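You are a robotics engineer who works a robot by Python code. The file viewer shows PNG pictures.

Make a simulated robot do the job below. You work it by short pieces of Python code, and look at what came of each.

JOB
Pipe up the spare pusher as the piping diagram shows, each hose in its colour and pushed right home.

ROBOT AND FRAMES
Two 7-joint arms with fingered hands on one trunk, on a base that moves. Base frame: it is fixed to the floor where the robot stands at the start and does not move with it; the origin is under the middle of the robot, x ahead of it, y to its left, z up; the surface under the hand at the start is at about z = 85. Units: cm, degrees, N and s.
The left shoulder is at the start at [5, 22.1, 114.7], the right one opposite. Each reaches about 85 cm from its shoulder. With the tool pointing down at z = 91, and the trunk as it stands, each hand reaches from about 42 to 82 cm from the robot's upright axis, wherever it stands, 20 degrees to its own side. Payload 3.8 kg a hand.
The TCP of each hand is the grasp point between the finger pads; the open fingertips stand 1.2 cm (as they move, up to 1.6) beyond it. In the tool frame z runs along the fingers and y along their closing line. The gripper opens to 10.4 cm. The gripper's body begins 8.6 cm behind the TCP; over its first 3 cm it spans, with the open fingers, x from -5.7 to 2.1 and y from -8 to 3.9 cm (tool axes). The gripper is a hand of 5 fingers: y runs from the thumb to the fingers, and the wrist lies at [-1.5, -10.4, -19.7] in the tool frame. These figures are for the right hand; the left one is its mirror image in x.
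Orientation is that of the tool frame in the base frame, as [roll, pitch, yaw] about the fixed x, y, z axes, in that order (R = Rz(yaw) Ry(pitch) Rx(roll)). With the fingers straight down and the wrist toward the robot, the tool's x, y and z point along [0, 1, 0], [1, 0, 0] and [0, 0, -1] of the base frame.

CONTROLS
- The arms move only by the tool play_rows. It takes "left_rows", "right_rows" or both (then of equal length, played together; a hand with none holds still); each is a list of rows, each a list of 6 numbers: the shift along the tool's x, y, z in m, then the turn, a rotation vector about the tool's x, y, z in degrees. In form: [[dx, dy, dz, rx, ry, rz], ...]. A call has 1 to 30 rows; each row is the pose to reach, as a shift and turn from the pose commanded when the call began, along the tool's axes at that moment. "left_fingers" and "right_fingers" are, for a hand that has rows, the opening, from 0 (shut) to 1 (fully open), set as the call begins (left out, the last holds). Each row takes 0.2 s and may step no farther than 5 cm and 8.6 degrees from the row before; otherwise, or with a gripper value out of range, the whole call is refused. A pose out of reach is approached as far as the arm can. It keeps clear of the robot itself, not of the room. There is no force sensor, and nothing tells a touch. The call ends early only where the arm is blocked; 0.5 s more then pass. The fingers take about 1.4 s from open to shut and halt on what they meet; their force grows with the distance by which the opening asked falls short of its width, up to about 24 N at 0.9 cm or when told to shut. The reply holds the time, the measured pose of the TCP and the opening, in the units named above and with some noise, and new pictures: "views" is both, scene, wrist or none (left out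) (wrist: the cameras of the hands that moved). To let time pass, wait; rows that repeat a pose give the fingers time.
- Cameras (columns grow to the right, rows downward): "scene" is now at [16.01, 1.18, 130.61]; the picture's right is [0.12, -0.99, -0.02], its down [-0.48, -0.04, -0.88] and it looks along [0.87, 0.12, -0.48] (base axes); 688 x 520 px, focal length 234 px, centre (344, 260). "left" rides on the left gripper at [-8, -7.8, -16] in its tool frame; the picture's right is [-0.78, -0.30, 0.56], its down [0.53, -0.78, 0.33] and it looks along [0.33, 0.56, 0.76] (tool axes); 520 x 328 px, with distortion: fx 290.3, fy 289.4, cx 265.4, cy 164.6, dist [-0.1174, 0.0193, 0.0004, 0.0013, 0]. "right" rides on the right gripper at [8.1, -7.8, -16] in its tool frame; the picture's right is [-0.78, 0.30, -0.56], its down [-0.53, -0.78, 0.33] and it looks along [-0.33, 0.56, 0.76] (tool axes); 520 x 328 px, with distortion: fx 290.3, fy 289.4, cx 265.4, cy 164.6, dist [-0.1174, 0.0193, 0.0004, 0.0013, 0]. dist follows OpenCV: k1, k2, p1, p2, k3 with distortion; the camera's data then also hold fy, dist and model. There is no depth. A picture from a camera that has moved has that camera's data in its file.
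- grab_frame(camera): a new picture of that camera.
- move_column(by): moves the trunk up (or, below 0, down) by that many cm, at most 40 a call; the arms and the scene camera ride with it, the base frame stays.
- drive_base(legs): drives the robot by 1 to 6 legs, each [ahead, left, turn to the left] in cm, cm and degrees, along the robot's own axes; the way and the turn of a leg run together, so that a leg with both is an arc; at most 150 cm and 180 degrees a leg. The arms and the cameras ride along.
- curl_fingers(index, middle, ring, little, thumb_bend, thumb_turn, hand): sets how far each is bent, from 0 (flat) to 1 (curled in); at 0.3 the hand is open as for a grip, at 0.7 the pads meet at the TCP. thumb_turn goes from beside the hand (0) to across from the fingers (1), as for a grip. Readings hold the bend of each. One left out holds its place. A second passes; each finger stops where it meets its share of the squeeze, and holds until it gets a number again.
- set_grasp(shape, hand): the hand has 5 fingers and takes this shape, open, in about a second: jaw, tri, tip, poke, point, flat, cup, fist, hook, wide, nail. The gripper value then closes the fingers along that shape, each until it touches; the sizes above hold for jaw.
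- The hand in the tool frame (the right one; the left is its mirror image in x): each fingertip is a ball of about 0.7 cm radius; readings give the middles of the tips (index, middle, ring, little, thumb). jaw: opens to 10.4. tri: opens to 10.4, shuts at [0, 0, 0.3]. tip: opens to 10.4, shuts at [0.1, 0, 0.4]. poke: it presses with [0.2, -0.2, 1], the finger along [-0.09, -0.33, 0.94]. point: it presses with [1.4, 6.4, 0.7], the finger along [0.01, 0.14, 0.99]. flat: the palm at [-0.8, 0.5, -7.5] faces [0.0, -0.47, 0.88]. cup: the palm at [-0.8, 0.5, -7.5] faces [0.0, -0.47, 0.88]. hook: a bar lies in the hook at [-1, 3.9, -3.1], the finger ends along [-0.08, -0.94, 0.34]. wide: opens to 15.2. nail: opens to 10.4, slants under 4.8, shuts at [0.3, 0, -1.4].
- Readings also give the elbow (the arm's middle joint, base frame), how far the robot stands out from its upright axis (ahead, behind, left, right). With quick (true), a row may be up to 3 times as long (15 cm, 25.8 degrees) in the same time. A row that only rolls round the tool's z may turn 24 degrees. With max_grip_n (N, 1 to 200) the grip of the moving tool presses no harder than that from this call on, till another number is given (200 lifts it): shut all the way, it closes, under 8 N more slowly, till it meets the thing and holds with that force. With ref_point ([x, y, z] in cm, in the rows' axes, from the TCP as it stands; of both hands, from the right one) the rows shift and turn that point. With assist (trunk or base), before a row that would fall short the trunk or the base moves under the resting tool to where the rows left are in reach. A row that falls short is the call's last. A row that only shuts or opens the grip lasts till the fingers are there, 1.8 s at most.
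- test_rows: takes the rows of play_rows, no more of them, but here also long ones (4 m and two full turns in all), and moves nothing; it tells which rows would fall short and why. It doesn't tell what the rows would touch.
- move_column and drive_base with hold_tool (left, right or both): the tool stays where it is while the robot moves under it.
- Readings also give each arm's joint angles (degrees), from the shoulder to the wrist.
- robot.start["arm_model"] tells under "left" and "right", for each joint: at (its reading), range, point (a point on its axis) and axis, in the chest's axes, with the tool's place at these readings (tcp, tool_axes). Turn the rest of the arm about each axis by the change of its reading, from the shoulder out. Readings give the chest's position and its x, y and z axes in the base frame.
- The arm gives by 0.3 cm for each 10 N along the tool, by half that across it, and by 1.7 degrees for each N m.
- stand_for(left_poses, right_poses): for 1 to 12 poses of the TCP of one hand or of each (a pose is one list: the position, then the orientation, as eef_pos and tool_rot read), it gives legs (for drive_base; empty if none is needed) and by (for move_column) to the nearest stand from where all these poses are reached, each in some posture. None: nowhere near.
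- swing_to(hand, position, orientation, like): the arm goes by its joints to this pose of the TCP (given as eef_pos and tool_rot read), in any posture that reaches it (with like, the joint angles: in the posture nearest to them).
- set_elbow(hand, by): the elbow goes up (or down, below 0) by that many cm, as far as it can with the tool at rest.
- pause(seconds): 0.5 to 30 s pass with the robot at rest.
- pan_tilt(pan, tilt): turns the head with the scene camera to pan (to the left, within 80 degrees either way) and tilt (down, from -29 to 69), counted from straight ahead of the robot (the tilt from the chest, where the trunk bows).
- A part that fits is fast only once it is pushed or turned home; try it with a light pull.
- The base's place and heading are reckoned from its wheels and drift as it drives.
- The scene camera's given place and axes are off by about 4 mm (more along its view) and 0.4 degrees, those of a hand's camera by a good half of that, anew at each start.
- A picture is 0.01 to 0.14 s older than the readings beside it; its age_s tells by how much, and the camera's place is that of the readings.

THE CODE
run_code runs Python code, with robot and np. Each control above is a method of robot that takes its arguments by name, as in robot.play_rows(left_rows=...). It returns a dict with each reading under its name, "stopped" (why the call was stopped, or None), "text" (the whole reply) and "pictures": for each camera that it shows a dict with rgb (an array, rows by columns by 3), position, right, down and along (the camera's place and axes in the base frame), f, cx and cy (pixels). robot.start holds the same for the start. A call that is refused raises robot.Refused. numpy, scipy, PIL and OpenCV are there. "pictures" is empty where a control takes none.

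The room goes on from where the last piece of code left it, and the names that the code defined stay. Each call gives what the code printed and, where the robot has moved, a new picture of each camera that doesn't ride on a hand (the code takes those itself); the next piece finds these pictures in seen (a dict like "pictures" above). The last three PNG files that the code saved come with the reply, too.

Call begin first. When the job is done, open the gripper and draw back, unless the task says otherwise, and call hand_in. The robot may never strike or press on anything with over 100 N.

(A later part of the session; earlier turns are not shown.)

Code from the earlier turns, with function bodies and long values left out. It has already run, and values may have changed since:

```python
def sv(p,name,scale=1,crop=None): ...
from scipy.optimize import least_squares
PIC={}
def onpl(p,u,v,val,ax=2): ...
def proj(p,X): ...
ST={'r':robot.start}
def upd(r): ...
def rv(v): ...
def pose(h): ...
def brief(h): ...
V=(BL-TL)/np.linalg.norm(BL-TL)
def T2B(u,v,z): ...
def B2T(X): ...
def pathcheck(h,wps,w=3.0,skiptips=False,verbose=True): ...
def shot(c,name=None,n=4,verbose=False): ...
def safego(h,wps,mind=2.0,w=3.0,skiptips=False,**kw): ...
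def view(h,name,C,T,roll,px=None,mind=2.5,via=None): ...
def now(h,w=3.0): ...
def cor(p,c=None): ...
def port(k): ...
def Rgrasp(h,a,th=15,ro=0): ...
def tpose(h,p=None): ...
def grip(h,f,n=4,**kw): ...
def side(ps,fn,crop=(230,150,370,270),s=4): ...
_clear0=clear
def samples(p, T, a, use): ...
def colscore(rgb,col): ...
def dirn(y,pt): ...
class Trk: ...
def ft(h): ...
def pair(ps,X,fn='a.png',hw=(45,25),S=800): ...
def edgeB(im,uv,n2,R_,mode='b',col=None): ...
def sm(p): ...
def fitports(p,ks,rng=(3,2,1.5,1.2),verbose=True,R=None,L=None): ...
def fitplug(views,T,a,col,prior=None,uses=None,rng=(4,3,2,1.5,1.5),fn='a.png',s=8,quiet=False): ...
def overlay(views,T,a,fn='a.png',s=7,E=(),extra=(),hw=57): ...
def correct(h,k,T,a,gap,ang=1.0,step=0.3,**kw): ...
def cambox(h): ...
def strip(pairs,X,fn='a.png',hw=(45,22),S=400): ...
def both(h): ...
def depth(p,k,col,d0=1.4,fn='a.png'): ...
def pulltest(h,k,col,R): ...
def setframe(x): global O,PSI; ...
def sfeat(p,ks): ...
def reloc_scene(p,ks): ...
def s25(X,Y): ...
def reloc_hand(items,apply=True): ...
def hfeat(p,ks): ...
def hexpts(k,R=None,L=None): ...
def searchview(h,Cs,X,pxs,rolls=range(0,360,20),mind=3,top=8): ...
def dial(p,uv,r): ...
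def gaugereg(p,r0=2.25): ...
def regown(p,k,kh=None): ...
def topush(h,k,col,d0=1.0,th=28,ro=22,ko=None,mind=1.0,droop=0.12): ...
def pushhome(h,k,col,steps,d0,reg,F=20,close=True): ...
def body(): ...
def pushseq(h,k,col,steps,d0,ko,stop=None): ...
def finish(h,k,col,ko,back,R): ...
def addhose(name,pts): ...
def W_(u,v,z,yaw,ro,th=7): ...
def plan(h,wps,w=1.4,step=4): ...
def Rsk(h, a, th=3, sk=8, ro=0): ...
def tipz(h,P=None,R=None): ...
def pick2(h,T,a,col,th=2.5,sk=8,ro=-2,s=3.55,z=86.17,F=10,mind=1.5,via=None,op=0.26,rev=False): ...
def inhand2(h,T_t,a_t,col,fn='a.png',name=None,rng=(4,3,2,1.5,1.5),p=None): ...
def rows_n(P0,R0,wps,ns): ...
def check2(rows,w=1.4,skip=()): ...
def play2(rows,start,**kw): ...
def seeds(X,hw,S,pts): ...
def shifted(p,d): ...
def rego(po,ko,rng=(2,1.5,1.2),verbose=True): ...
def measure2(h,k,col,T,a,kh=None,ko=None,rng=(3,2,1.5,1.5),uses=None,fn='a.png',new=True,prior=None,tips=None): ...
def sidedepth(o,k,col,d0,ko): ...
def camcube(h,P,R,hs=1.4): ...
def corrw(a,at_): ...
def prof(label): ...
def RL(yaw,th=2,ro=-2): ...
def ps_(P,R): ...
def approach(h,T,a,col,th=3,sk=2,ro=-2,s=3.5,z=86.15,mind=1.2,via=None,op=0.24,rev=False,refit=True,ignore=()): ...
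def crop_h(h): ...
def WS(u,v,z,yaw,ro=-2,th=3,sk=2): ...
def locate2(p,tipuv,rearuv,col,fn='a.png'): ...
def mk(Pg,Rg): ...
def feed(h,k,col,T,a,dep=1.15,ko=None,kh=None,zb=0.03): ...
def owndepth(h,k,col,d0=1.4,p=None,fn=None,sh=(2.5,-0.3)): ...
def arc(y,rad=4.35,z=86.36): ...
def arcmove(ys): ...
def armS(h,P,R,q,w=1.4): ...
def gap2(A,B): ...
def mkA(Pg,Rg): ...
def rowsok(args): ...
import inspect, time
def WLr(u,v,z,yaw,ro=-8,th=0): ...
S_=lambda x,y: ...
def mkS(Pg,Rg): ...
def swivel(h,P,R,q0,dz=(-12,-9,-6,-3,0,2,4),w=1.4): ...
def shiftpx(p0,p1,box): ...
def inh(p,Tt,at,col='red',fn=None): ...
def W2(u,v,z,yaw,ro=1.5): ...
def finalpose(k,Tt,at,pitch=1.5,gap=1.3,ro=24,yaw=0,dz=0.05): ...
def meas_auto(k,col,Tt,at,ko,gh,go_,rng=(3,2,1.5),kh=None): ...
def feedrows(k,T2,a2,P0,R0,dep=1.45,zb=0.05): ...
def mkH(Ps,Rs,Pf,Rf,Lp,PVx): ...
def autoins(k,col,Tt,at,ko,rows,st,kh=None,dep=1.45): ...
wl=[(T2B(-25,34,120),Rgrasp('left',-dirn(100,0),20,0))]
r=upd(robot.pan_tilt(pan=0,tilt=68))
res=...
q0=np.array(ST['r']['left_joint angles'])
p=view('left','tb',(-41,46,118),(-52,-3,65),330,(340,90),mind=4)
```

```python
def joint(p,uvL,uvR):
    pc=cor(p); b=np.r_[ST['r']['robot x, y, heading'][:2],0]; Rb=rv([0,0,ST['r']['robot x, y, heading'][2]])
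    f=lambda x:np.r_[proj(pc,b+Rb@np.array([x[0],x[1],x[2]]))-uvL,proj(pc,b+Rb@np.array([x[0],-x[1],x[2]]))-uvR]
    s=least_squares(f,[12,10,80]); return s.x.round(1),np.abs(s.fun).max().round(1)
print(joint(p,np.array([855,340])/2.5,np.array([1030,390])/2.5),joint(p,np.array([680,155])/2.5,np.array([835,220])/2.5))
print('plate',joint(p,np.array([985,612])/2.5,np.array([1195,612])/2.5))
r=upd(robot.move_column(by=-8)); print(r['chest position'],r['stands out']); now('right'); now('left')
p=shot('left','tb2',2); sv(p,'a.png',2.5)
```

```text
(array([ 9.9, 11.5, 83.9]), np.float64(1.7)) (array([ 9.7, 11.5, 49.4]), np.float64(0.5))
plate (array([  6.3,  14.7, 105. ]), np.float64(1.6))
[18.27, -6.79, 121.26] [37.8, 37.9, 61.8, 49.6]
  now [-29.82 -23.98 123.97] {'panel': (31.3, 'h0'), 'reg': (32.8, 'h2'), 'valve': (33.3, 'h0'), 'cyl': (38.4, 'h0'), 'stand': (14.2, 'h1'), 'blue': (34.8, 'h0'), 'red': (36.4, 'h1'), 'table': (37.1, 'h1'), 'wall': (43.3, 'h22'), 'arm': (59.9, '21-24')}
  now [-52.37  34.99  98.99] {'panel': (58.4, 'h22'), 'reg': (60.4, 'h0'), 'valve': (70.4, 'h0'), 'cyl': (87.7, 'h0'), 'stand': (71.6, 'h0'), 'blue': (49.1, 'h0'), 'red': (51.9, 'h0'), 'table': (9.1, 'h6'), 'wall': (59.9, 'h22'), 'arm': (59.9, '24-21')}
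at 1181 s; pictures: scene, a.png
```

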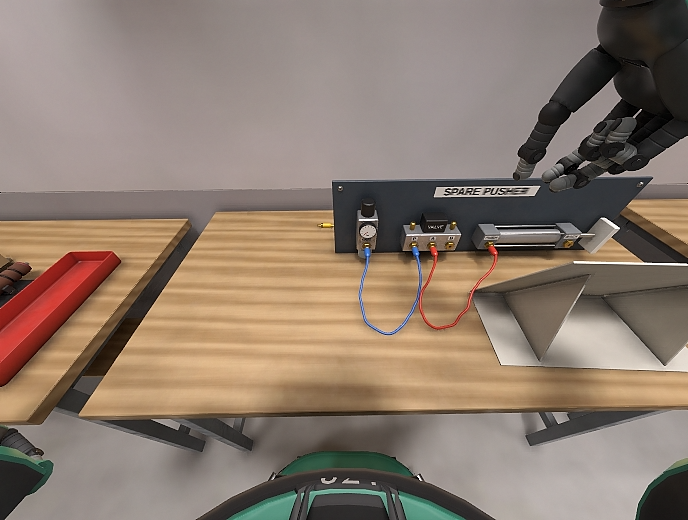

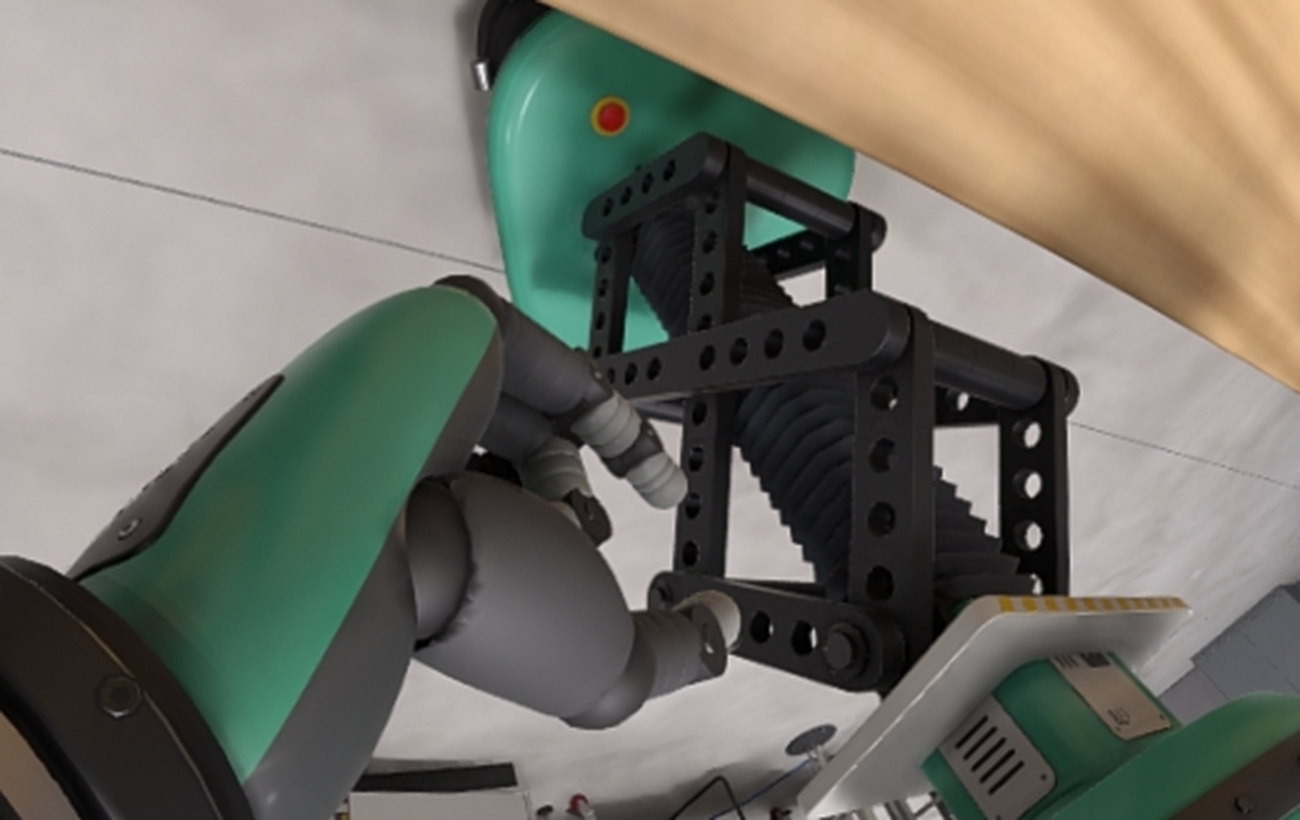

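```python
print(joint(p,np.array([890,328])/2.5,np.array([1065,388])/2.5))
r=safego('left',[(T2B(-34,42,110),Rgrasp('left',-dirn(115,0),24,0))],4); assert r
r=upd(robot.drive_base(legs=[[0,0,-25]])); print(r['text'][:200],r['robot x, y, heading'],B2T(np.r_[r['robot x, y, heading'][:2],0])); now('left'); now('right')
r=upd(robot.pan_tilt(pan=25,tilt=35)); sv(r['pictures']['scene'],'a.png',2)
pl=shot('left',n=1); sv(pl,'b.png',2)
```

```text
(array([12.2, 11.7, 78.1]), np.float64(0.8))
path: worst clearance ('table', 10.7, 'h6', 0) ik err 0.01 q end [ 60.76 143.85 -63.56 132.17 126.25 -33.87  18.01]
left pos [45.28, 40.66, 110.01] rot [-179.9, 23.9, 121.2] w 2.79 q [71.5, 140.4, -67.4, 132.3, 116.1, -41.2, 24.6] elb [0.09, 34.83, 130.47] t 1183.9
time: 1185.6
left_eef_pos: [63.04, 25.08, 110.04]
left_tool_rot: [-179.8, 24.1, 96.1]
left_gripper_width: 2.79
left_shape: tip
left_bend: [0.59, 0.93, 0.95, 0.96, 0.6, 1.0]
left_fingertips: [[0.04, 1. [19.02, -6.52, -20.0] [-65.4   -2.14   0.  ]
  now [-18.27  24.6  110.04] {'panel': (27.8, 'h0'), 'reg': (32.0, 'h0'), 'valve': (46.1, 'h0'), 'cyl': (66.3, 'h0'), 'stand': (58.7, 'h22'), 'blue': (35.7, 'h0'), 'red': (45.4, 'h2'), 'table': (23.4, 'h1'), 'wall': (36.1, 'h5'), 'arm': (49.4, '22-21')}
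  now [-42.46 -37.03 123.84] {'panel': (43.2, 'h2'), 'reg': (47.1, 'h2'), 'valve': (43.6, 'h2'), 'cyl': (45.5, 'h0'), 'stand': (15.8, 'h0'), 'blue': (43.0, 'h2'), 'red': (41.0, 'h2'), 'table': (36.9, 'h1'), 'wall': (54.6, 'h22'), 'arm': (49.4, '21-22')}
at 1187 s; pictures: scene, a.png, b.png
```

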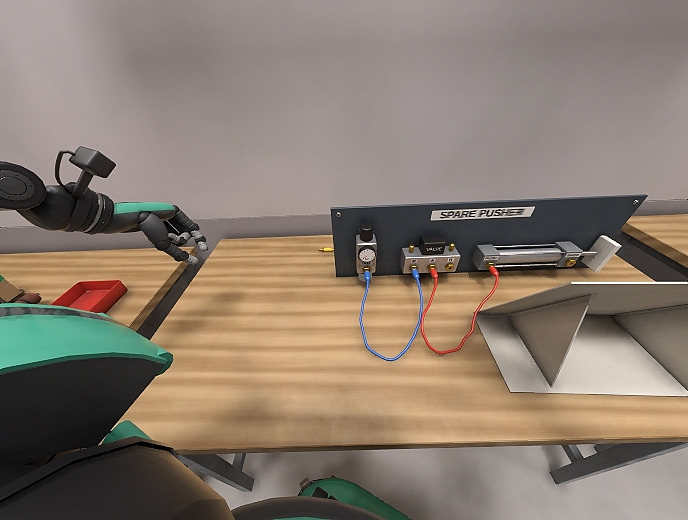

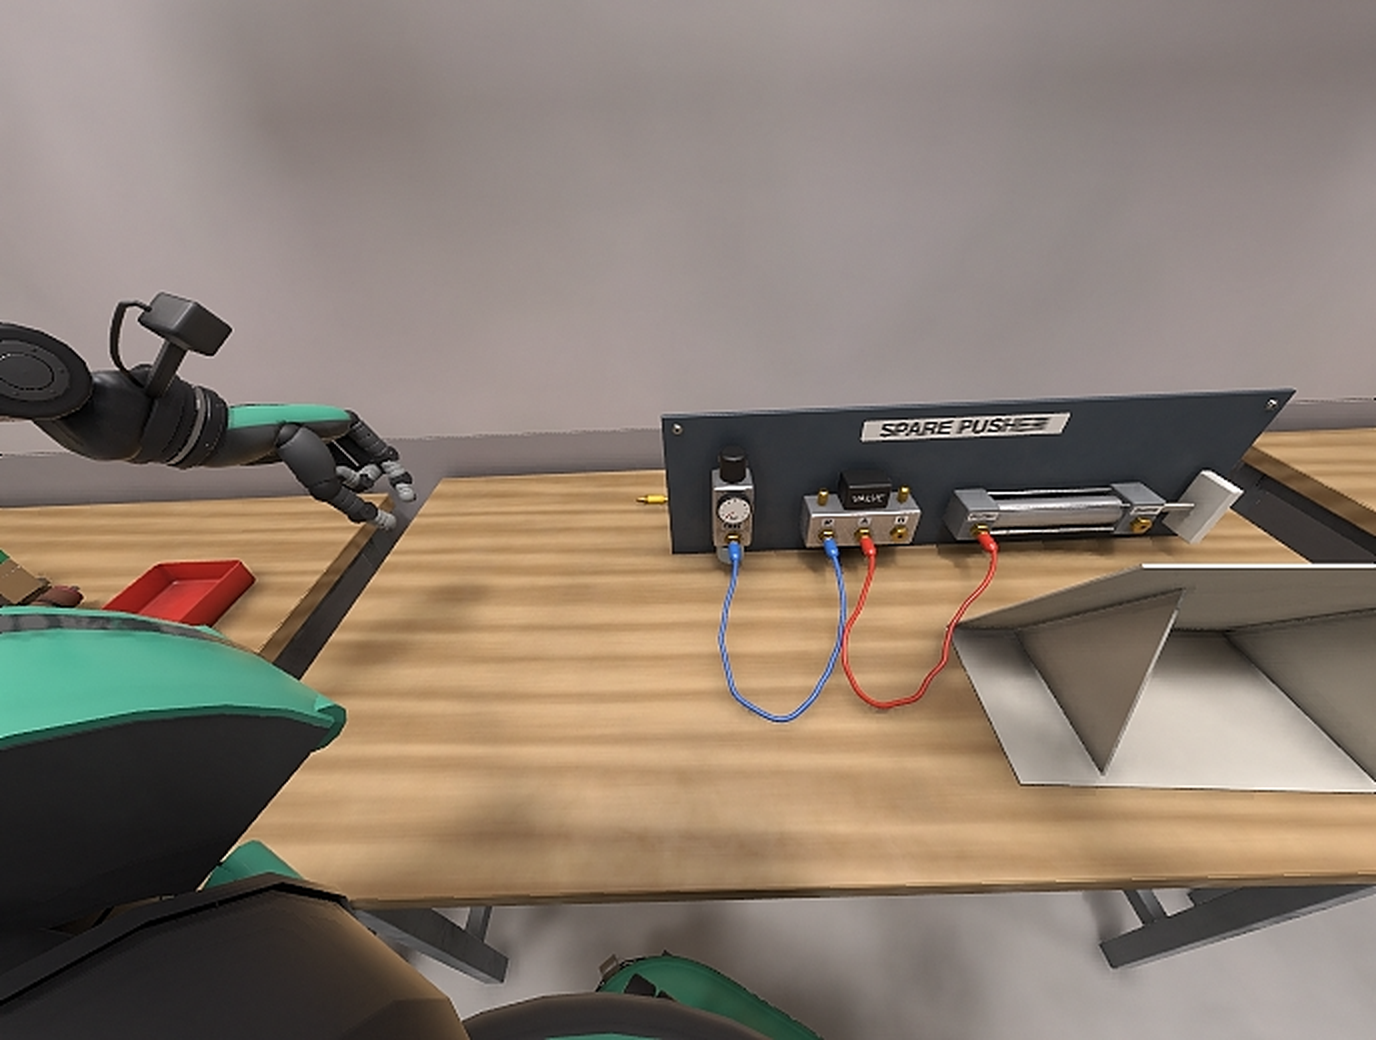

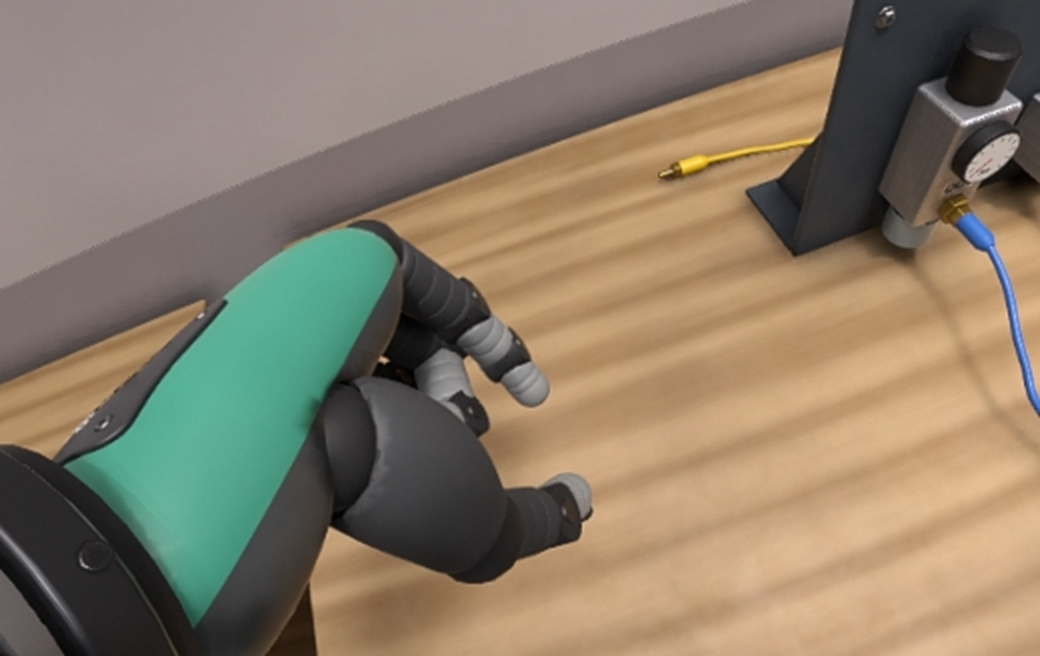

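```python
pc=cor(pl)
c1=onpl(pc,795/2,254/2,85.2); c2=onpl(pc,747/2,191/2,85.4); print(B2T(c1),B2T(c2),proj(pc,port('OUT'))*2)
t=onpl(pc,658/2,176/2,85.92); r_=onpl(pc,708/2,160/2,85.92); print(B2T(t),B2T(r_))
sc=cor(dict(shot('scene',n=2),cam='scene')); print(proj(sc,port('B'))*2,proj(sc,port('BACK'))*2,proj(sc,T2B(0,0,108.84))*2)
Ry=Rgrasp('left',-V,28,0); hov=T2B(11,9,93)
wl=[(T2B(0,20,102),Ry),(hov,Ry)]
plan('left',wl+[(T2B(13.3,3.4,86.4),Ry)],step=8)
```

```text
[ 0.13 -0.41 85.2 ] [ 8.54 -0.33 85.4 ] [955.07 212.25]
[13.82  6.54 85.92] [13.58  1.22 85.92]
[897.01 533.12] [1136.91  523.19] [658.67 415.71]
[-12.  23. 107.] [ 65. 127. -66. 124. 110. -36.  31.] [-53.  44. 130.] 0.0 {}
[ -6.  22. 105.] [ 61. 114. -65. 113. 104. -35.  34.] [-47.  44. 127.] 0.0 {}
[ -0.  20. 102.] [ 60. 100. -63. 100. 100. -36.  34.] [-41.  43. 123.] 0.0 {}
[ 4. 16. 99.] [ 60.  88. -63.  92.  91. -37.  38.] [-36.  41. 120.] 0.0 {}
[ 7. 13. 96.] [ 62.  77. -64.  82.  85. -38.  39.] [-33.  37. 117.] 0.0 {}
[11.  9. 93.] [ 64.  64. -65.  69.  83. -38.  36.] [-29.  33. 114.] 0.0 {}
[12.  6. 90.] [ 64.  57. -67.  62.  81. -35.  36.] [-28.  30. 113.] 0.0 {'panel': (4.0, 'h22'), 'table': (3.0, 'h1')}
[13.  3. 86.] [ 64.  49. -67.  52.  81. -32.  33.] [-27.  26. 111.] 0.0 {'panel': (2.3, 'h22'), 'table': (-0.3, 'h1'), 'wall': (4.9, 'h6')}
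at 1187 s; pictures: none, as the robot has not moved
```

```python
r=safego('left',wl,3,fingers=0.24); assert r
upd(robot.pause(seconds=0.5)); p=shot('left','g',2); sv(p,'a.png',2.5); now('left')
```

```text
path: worst clearance ('table', 6.3, 'h1', 12) ik err 0.01 q end [ 62.6   64.09 -62.94  69.01  81.98 -38.2   36.2 ]
left pos [93.92, 12.52, 93.08] rot [180.0, 28.0, 95.8] w 2.6 q [60.2, 63.3, -59.1, 68.8, 80.6, -39.2, 35.5] elb [51.0, 31.78, 113.55] t 1190.0
  now [11.06  8.83 93.05] {'panel': (6.6, 'h22'), 'reg': (14.8, 'h22'), 'valve': (29.0, 'h2'), 'cyl': (49.6, 'h22'), 'stand': (50.5, 'h22'), 'blue': (21.8, 'h7'), 'red': (45.4, 'h7'), 'table': (6.3, 'h1'), 'wall': (6.7, 'h6'), 'arm': (57.9, '24-21')}
at 1190 s; pictures: scene, a.png
```

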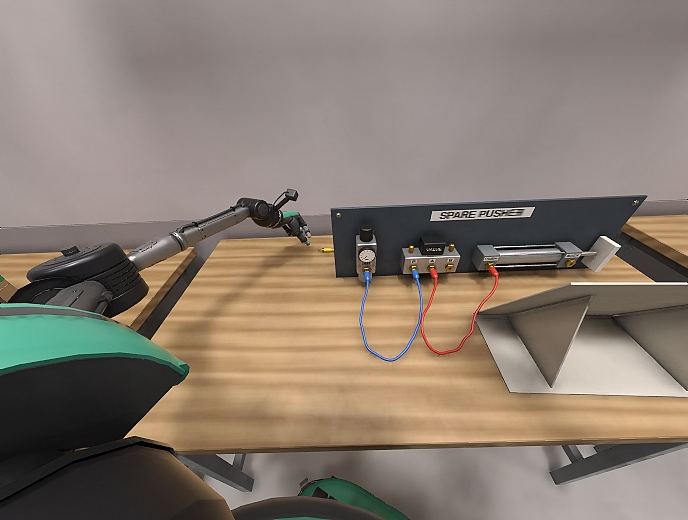

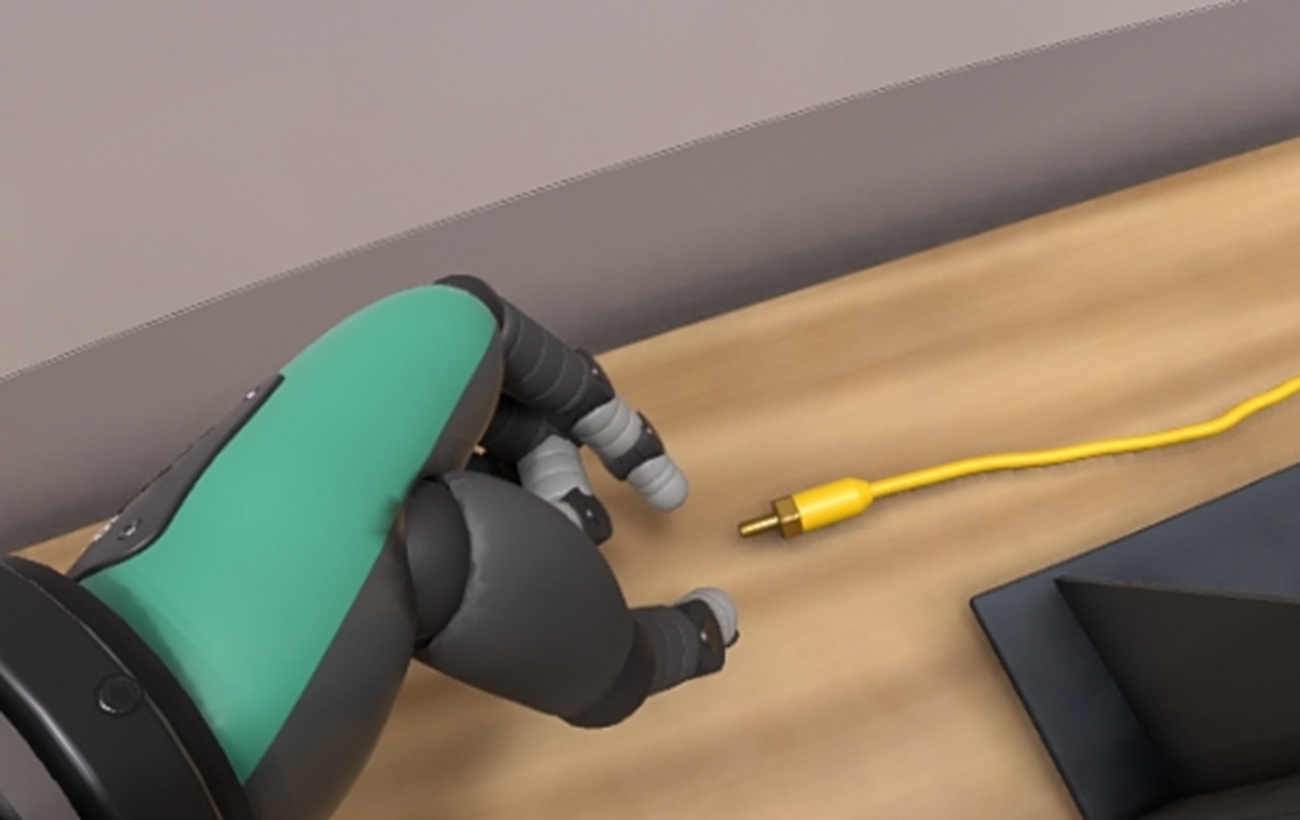

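```python
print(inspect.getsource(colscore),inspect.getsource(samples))
T,a=locate2(PIC['g'],(739/2.5,531/2.5),(873/2.5,490/2.5),'yellow',fn='b.png')
print(B2T(onpl(cor(PIC['g']),972/2.5,601/2.5,85.4)))
Rg=Rgrasp('left',-a,28,1.5); Xc=T-3.3*a; Xc[2]=85.95; Pg=Xc-Rg@np.array([0,0,0.36])
print(B2T(Pg),_clear0('left',Pg,Rg,2.4,None,True))
r=safego('left',[(Pg+[0,0,2.5],Rg)],mind=1.4,skiptips=True,w=2.4,step=1.5); assert r
tk=Trk('left')
for dz in(1.0,0.4,0): tk.to(Pg+[0,0,dz],Rg)
print(tipz('left')); a0=shot('left',n=1)
grip('left',0,7,max_grip_n=6); a1=shot('left',n=1); print(tipz('left'))
side([a0,a1],'a.png',(200,120,380,300),4.5)
```

```text
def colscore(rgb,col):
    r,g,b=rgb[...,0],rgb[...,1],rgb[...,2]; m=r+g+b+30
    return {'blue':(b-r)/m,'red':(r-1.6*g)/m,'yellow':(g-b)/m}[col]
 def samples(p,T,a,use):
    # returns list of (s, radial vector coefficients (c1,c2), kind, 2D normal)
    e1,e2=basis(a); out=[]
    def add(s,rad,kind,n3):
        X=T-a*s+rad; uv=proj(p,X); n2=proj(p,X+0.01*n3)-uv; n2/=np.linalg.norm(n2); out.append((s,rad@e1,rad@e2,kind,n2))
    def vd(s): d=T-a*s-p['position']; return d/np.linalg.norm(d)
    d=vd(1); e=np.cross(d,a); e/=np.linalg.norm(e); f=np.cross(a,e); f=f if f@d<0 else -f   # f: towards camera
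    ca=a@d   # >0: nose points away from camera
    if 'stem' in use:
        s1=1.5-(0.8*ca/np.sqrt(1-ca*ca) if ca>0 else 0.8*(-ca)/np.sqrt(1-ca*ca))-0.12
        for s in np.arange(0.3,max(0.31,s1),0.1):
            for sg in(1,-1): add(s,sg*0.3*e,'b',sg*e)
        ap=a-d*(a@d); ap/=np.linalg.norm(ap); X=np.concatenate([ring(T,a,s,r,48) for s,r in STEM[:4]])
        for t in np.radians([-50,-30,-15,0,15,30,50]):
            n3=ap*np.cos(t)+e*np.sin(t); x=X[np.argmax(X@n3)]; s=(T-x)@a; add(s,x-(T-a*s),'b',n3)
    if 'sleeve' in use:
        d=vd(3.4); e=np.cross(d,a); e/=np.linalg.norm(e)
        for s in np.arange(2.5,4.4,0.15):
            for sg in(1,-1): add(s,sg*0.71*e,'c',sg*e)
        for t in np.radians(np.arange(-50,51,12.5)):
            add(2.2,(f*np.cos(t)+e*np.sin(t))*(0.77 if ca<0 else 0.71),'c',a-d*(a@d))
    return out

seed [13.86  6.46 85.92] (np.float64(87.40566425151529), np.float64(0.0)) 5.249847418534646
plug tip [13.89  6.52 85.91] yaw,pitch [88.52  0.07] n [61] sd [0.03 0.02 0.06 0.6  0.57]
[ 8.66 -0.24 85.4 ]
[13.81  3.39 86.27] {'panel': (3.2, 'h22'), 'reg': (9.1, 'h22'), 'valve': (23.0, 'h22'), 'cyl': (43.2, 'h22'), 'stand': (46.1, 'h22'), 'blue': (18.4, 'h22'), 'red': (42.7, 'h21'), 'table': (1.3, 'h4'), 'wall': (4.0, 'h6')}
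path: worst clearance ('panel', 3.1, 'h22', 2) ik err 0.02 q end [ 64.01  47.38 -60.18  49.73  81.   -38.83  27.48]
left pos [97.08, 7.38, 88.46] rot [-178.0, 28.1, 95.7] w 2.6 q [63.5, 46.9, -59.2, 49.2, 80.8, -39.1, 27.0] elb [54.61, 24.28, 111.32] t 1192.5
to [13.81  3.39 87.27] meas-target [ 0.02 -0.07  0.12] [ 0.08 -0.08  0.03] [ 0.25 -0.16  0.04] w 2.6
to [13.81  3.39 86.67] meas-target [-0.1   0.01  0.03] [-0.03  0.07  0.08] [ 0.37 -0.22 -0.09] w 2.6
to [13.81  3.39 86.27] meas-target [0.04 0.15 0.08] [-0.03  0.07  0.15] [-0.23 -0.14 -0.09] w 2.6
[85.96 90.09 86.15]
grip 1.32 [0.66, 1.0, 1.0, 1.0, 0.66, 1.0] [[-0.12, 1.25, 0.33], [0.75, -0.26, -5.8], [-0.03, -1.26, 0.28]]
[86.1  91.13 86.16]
at 1197 s; pictures: scene, b.png, a.png
```

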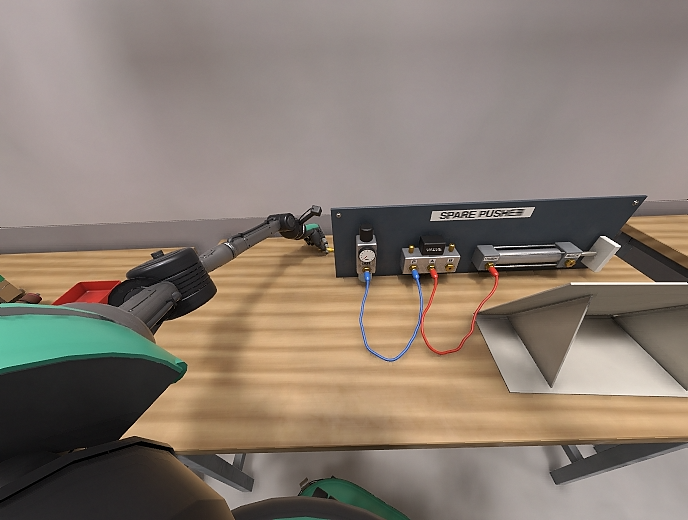

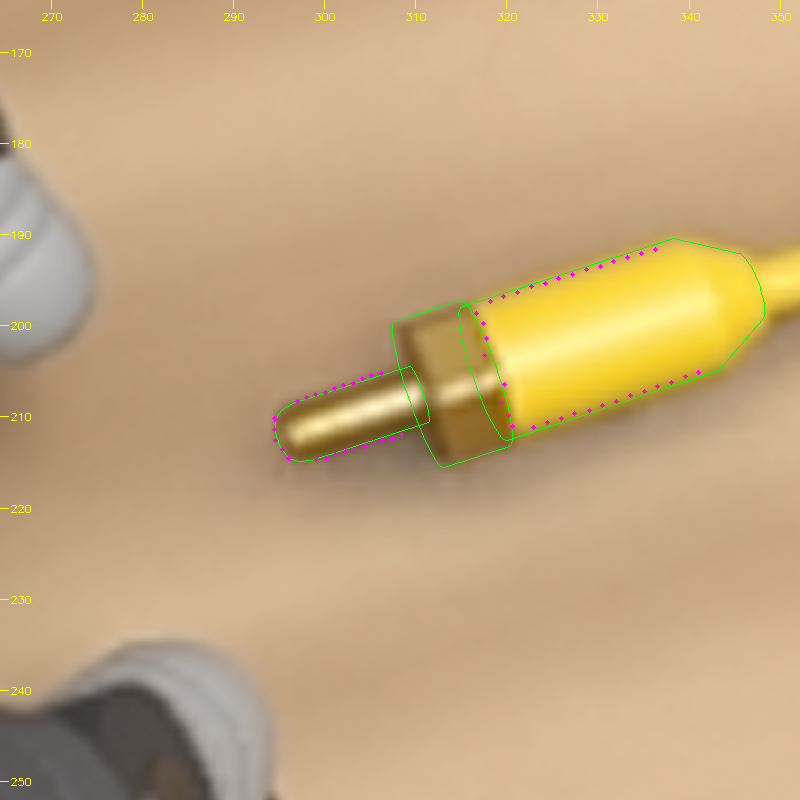

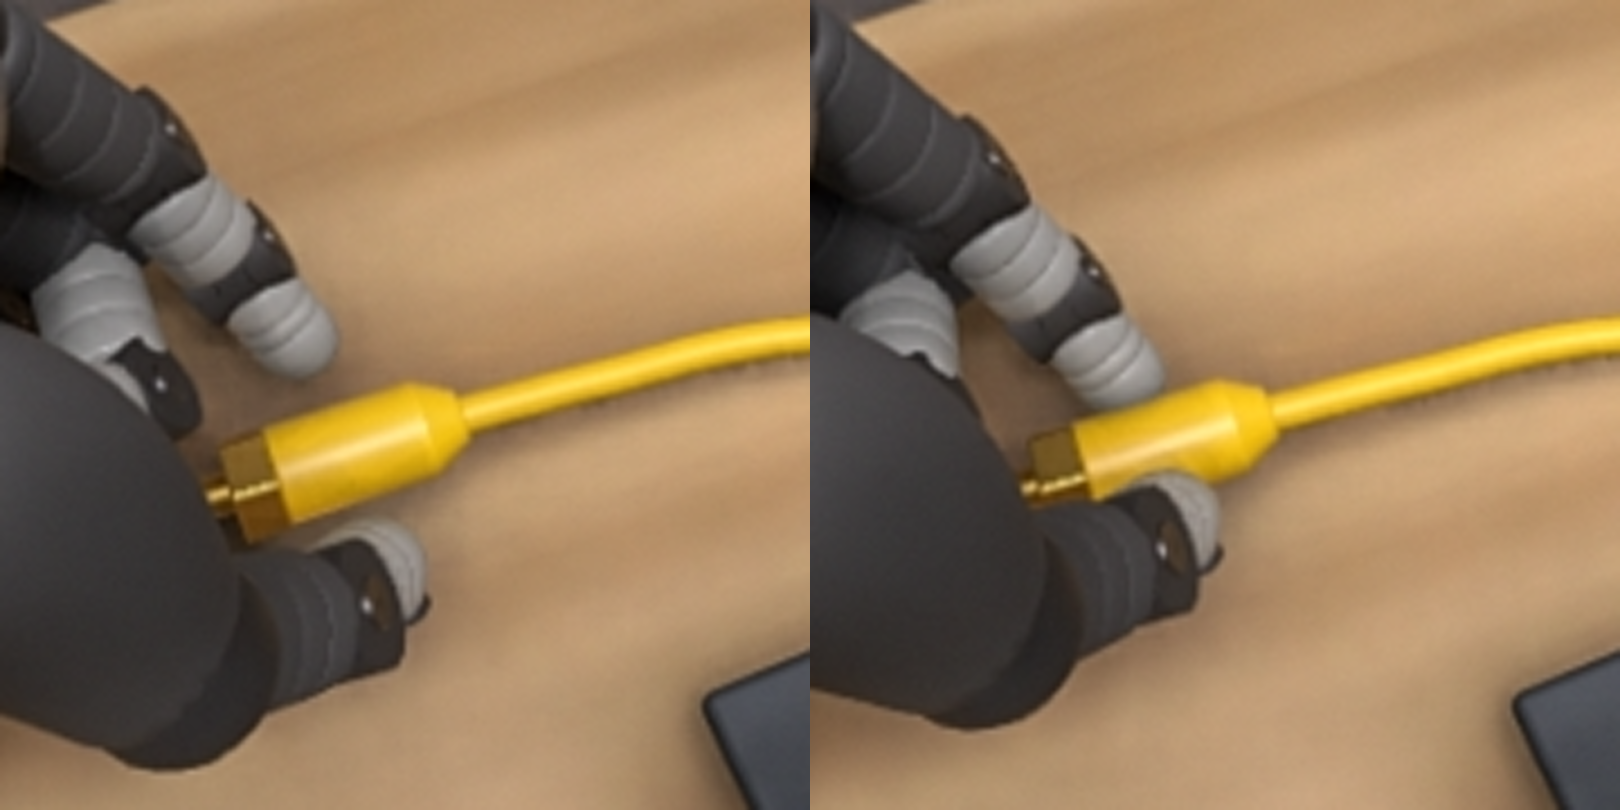

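```python
ZY=86.45
def WY(u,v,yaw,th=28,z=None): return (T2B(u,v,z or ZY),Rgrasp('left',-dirn(yaw,0),th,1.5))
w1=[WY(13.8,4.5,88.5),WY(13.8,20,90),WY(11,32,115)]
w2=[WY(1,39.5,152),WY(-14,41,180)]
plan('left',w1+w2,step=8)
ims_=[]
for w_ in w1:
    tk.to(*w_,step=1.0,astep=3); ims_.append(shot('left',n=1))
print(ft('left'))
side(ims_,'a.png',(150,40,520,328),1.45)
```

```text
[14.  4. 86.] [ 62.  46. -58.  46.  83. -37.  22.] [-27.  25. 110.] 0.0 {'panel': (3.9, 'h22'), 'table': (-0.3, 'h1'), 'wall': (4.2, 'h6')}
[14. 12. 86.] [ 58.  52. -52.  44.  92. -39.  10.] [-28.  28. 111.] 0.0 {'table': (-0.3, 'h1'), 'wall': (4.3, 'h5')}
[14. 20. 86.] [ 56.  53. -46.  35. 100. -44.  -5.] [-28.  29. 111.] 0.0 {'table': (-0.3, 'h1'), 'wall': (4.3, 'h5')}
[12. 26. 86.] [ 47.  65. -49.  50.  97. -34.  16.] [-31.  34. 112.] 0.0 {'table': (-0.3, 'h1')}
[11. 32. 86.] [ 42.  74. -53.  57.  91. -28.  37.] [-34.  37. 114.] 0.0 {'table': (-0.3, 'h1')}
[ 8. 34. 86.] [ 35.  85. -56.  73.  65. -24.  81.] [-36.  40. 117.] 0.0 {'table': (-0.3, 'h1')}
[ 4. 37. 86.] [ 32.  92. -60.  83.  45. -29. 115.] [-38.  41. 120.] 0.0 {'table': (-0.3, 'h1')}
[ 1. 39. 86.] [ 32.  97. -64.  91.  38. -38. 136.] [-39.  42. 123.] 0.0 {'table': (-0.3, 'h1')}
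[-6. 40. 86.] [ 32. 105. -70. 108.  32. -50. 158.] [-41.  43. 126.] 0.0 {'table': (-0.3, 'h1')}
[-14.  41.  86.] [ 43. 110. -84. 120.  32. -63. 171.] [-44.  43. 127.] 0.0 {'table': (-0.3, 'h1')}
to [13.8   4.5  86.45] meas-target [-0.05  0.02  0.05] [ 0.06 -0.01 -0.01] [-0.21 -0.14 -0.01] w 1.32
to [13.8  20.   86.45] meas-target [0.06 0.03 0.03] [ 0.12  0.05 -0.05] [-0.25  0.3  -0.07] w 1.32
to [11.   32.   86.45] meas-target [-0.23 -0.04 -0.1 ] [-0.05  0.03 -0.04] [-0.21  0.11  0.04] w 1.3
[[-0.12, 1.25, 0.33], [-0.12, -1.36, 0.32]]
at 1204 s; pictures: scene, a.png
```

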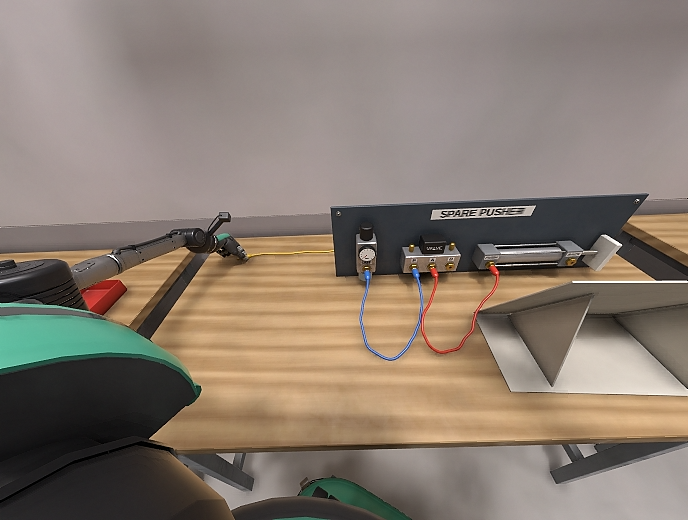

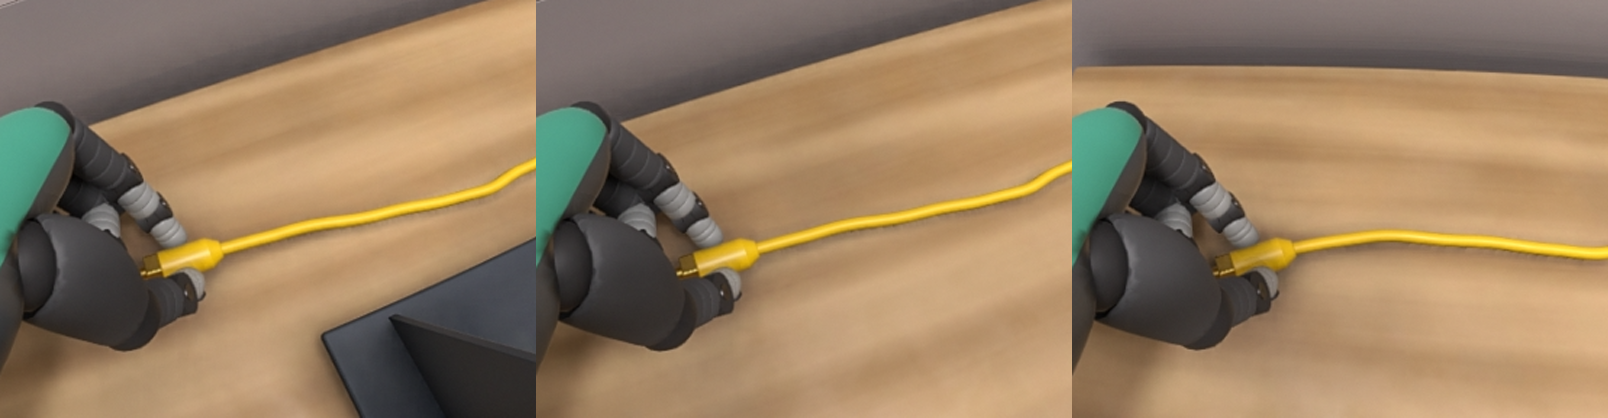

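```python
w2=[WY(2,39,135,20),WY(-12,42,150,10),WY(-25,41,160,5)]
plan('left',w2,step=8)
ok=pathcheck('left',w2,skiptips=True)
ims_=[]
for w_ in w2[:2]:
    tk.to(*w_,step=1.0,astep=3); ims_.append(shot('left',n=1))
print(ft('left')); brief('left')
side(ims_,'a.png',(150,0,520,328),2)
```

```text
[ 6. 35. 86.] [ 38.  87. -60.  74.  69. -26.  74.] [-37.  40. 118.] 0.0 {'table': (-0.3, 'h1')}
[ 2. 39. 86.] [ 37.  95. -65.  85.  55. -31.  99.] [-39.  42. 122.] 0.0 {'table': (-0.2, 'h1')}
[-5. 40. 86.] [ 36. 105. -70.  99.  47. -38. 116.] [-41.  43. 126.] 0.0 {'table': (-0.2, 'h1')}
[-12.  42.  86.] [ 36. 113. -75. 111.  44. -45. 126.] [-44.  43. 129.] 0.0 {'table': (-0.1, 'h1')}
[-18.  41.  86.] [ 36. 119. -80. 122.  41. -50. 136.] [-46.  43. 131.] 0.0 {'table': (-0.1, 'h1')}
[-25.  41.  86.] [ 36. 125. -85. 132.  37. -54. 144.] [-48.  42. 133.] 0.0 {'table': (-0.0, 'h1')}
path: worst clearance ('table', 1.5, 'h4', 0) ik err 0.07 q end [ 34.87 124.93 -84.73 132.06  37.17 -53.49 144.52]
to [ 2.   39.   86.45] meas-target [-0.12  0.05  0.04] [-0.2   0.14  0.11] [ 0.35  0.28 -0.26] w 1.4
to [-12.    42.    86.45] meas-target [ 0.   -0.04  0.04] [-0.03 -0.03  0.19] [ 0.37 -0.17 -0.08] w 1.41
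[[-0.11, 1.21, 0.35], [0.07, -1.23, 0.16]]
left pos [67.4, 43.01, 86.64] rot [-178.9, 10.1, 156.1] w 1.41 q [33.3, 113.5, -73.4, 111.6, 43.8, -45.0, 127.9] elb [35.92, 40.36, 129.15] t 1210.8
at 1211 s; pictures: scene, a.png
```

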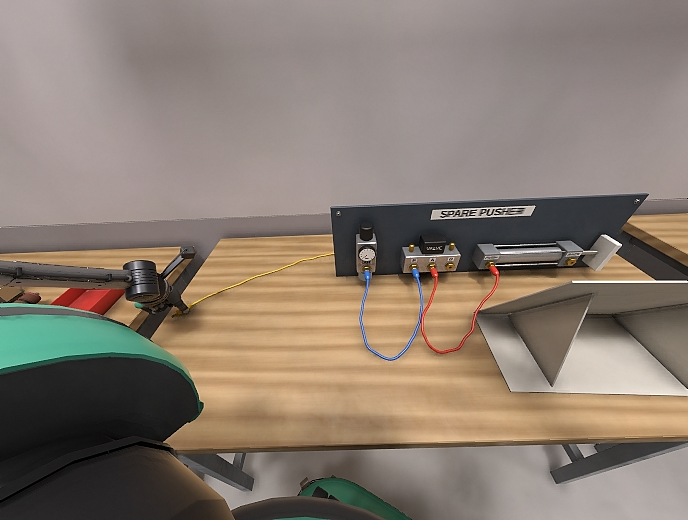

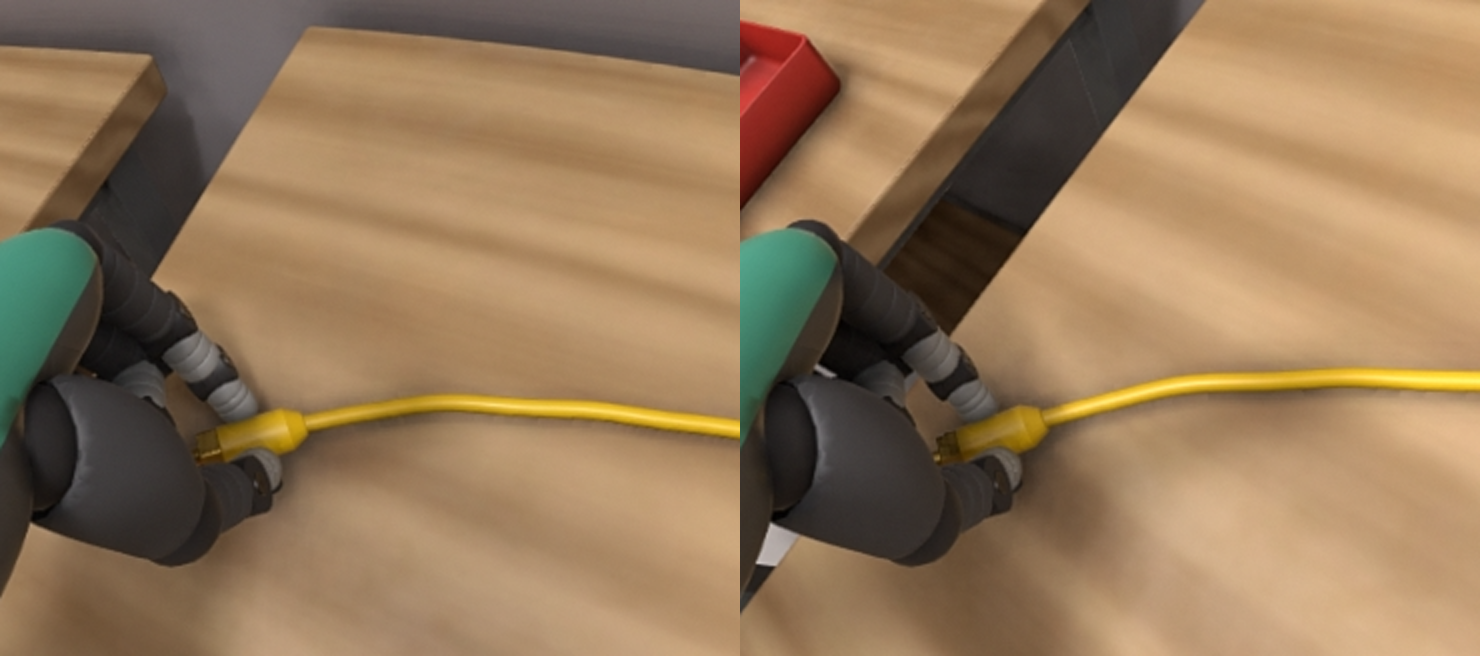

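```python
tk.to(*WY(-25,40.5,162,3),step=1.0,astep=3); brief('left')
grip('left',0.26,5)
P,R=tpose('left')
wl=[(P+[0,0,5],R),(T2B(-12,28,99),Rgrasp('left',-dirn(140,0),15,0)),(T2B(-6,18,95),Rgrasp('left',-dirn(132,0),15,0))]
r=safego('left',wl,mind=1.0,skiptips=True); assert r
upd(robot.pause(seconds=0.5)); p=shot('left','g',2); sv(p,'a.png',2.5); now('left')
s=shot('scene','sc',3); sv(s,'b.png',4,(130,190,430,400))
```

```text
to [-25.    40.5   86.45] meas-target [0.13 0.1  0.13] [ 0.03 -0.04  0.14] [ 0.04 -0.12  0.07] w 1.41
left pos [54.69, 40.14, 86.59] rot [-178.7, 3.0, 168.3] w 1.41 q [32.6, 123.7, -80.7, 132.0, 41.9, -56.9, 143.8] elb [33.07, 39.59, 133.12] t 1213.9
grip 2.72 [0.59, 0.93, 0.95, 0.96, 0.6, 1.0] [[-0.03, 2.11, 0.44], [0.93, -0.4, -4.71], [0.03, -2.06, 0.36]]
path: worst clearance ('table', 4.5, 'h7', 0) ik err 0.01 q end [ 33.    92.52 -42.35 122.19  43.62 -74.13 115.25]
left pos [75.99, 19.65, 94.85] rot [-179.9, 14.7, 138.2] w 2.72 q [33.6, 91.3, -43.0, 121.9, 43.1, -75.1, 115.0] elb [42.53, 39.62, 121.07] t 1219.4
  now [-5.94 17.82 94.84] {'panel': (10.7, 'h22'), 'reg': (15.8, 'h22'), 'valve': (30.5, 'h22'), 'cyl': (50.2, 'h22'), 'stand': (45.7, 'h22'), 'blue': (23.7, 'h7'), 'red': (36.7, 'h21'), 'table': (8.3, 'h1'), 'wall': (25.0, 'h5'), 'arm': (49.3, '21-21')}
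at 1220 s; pictures: scene, a.png, b.png
```

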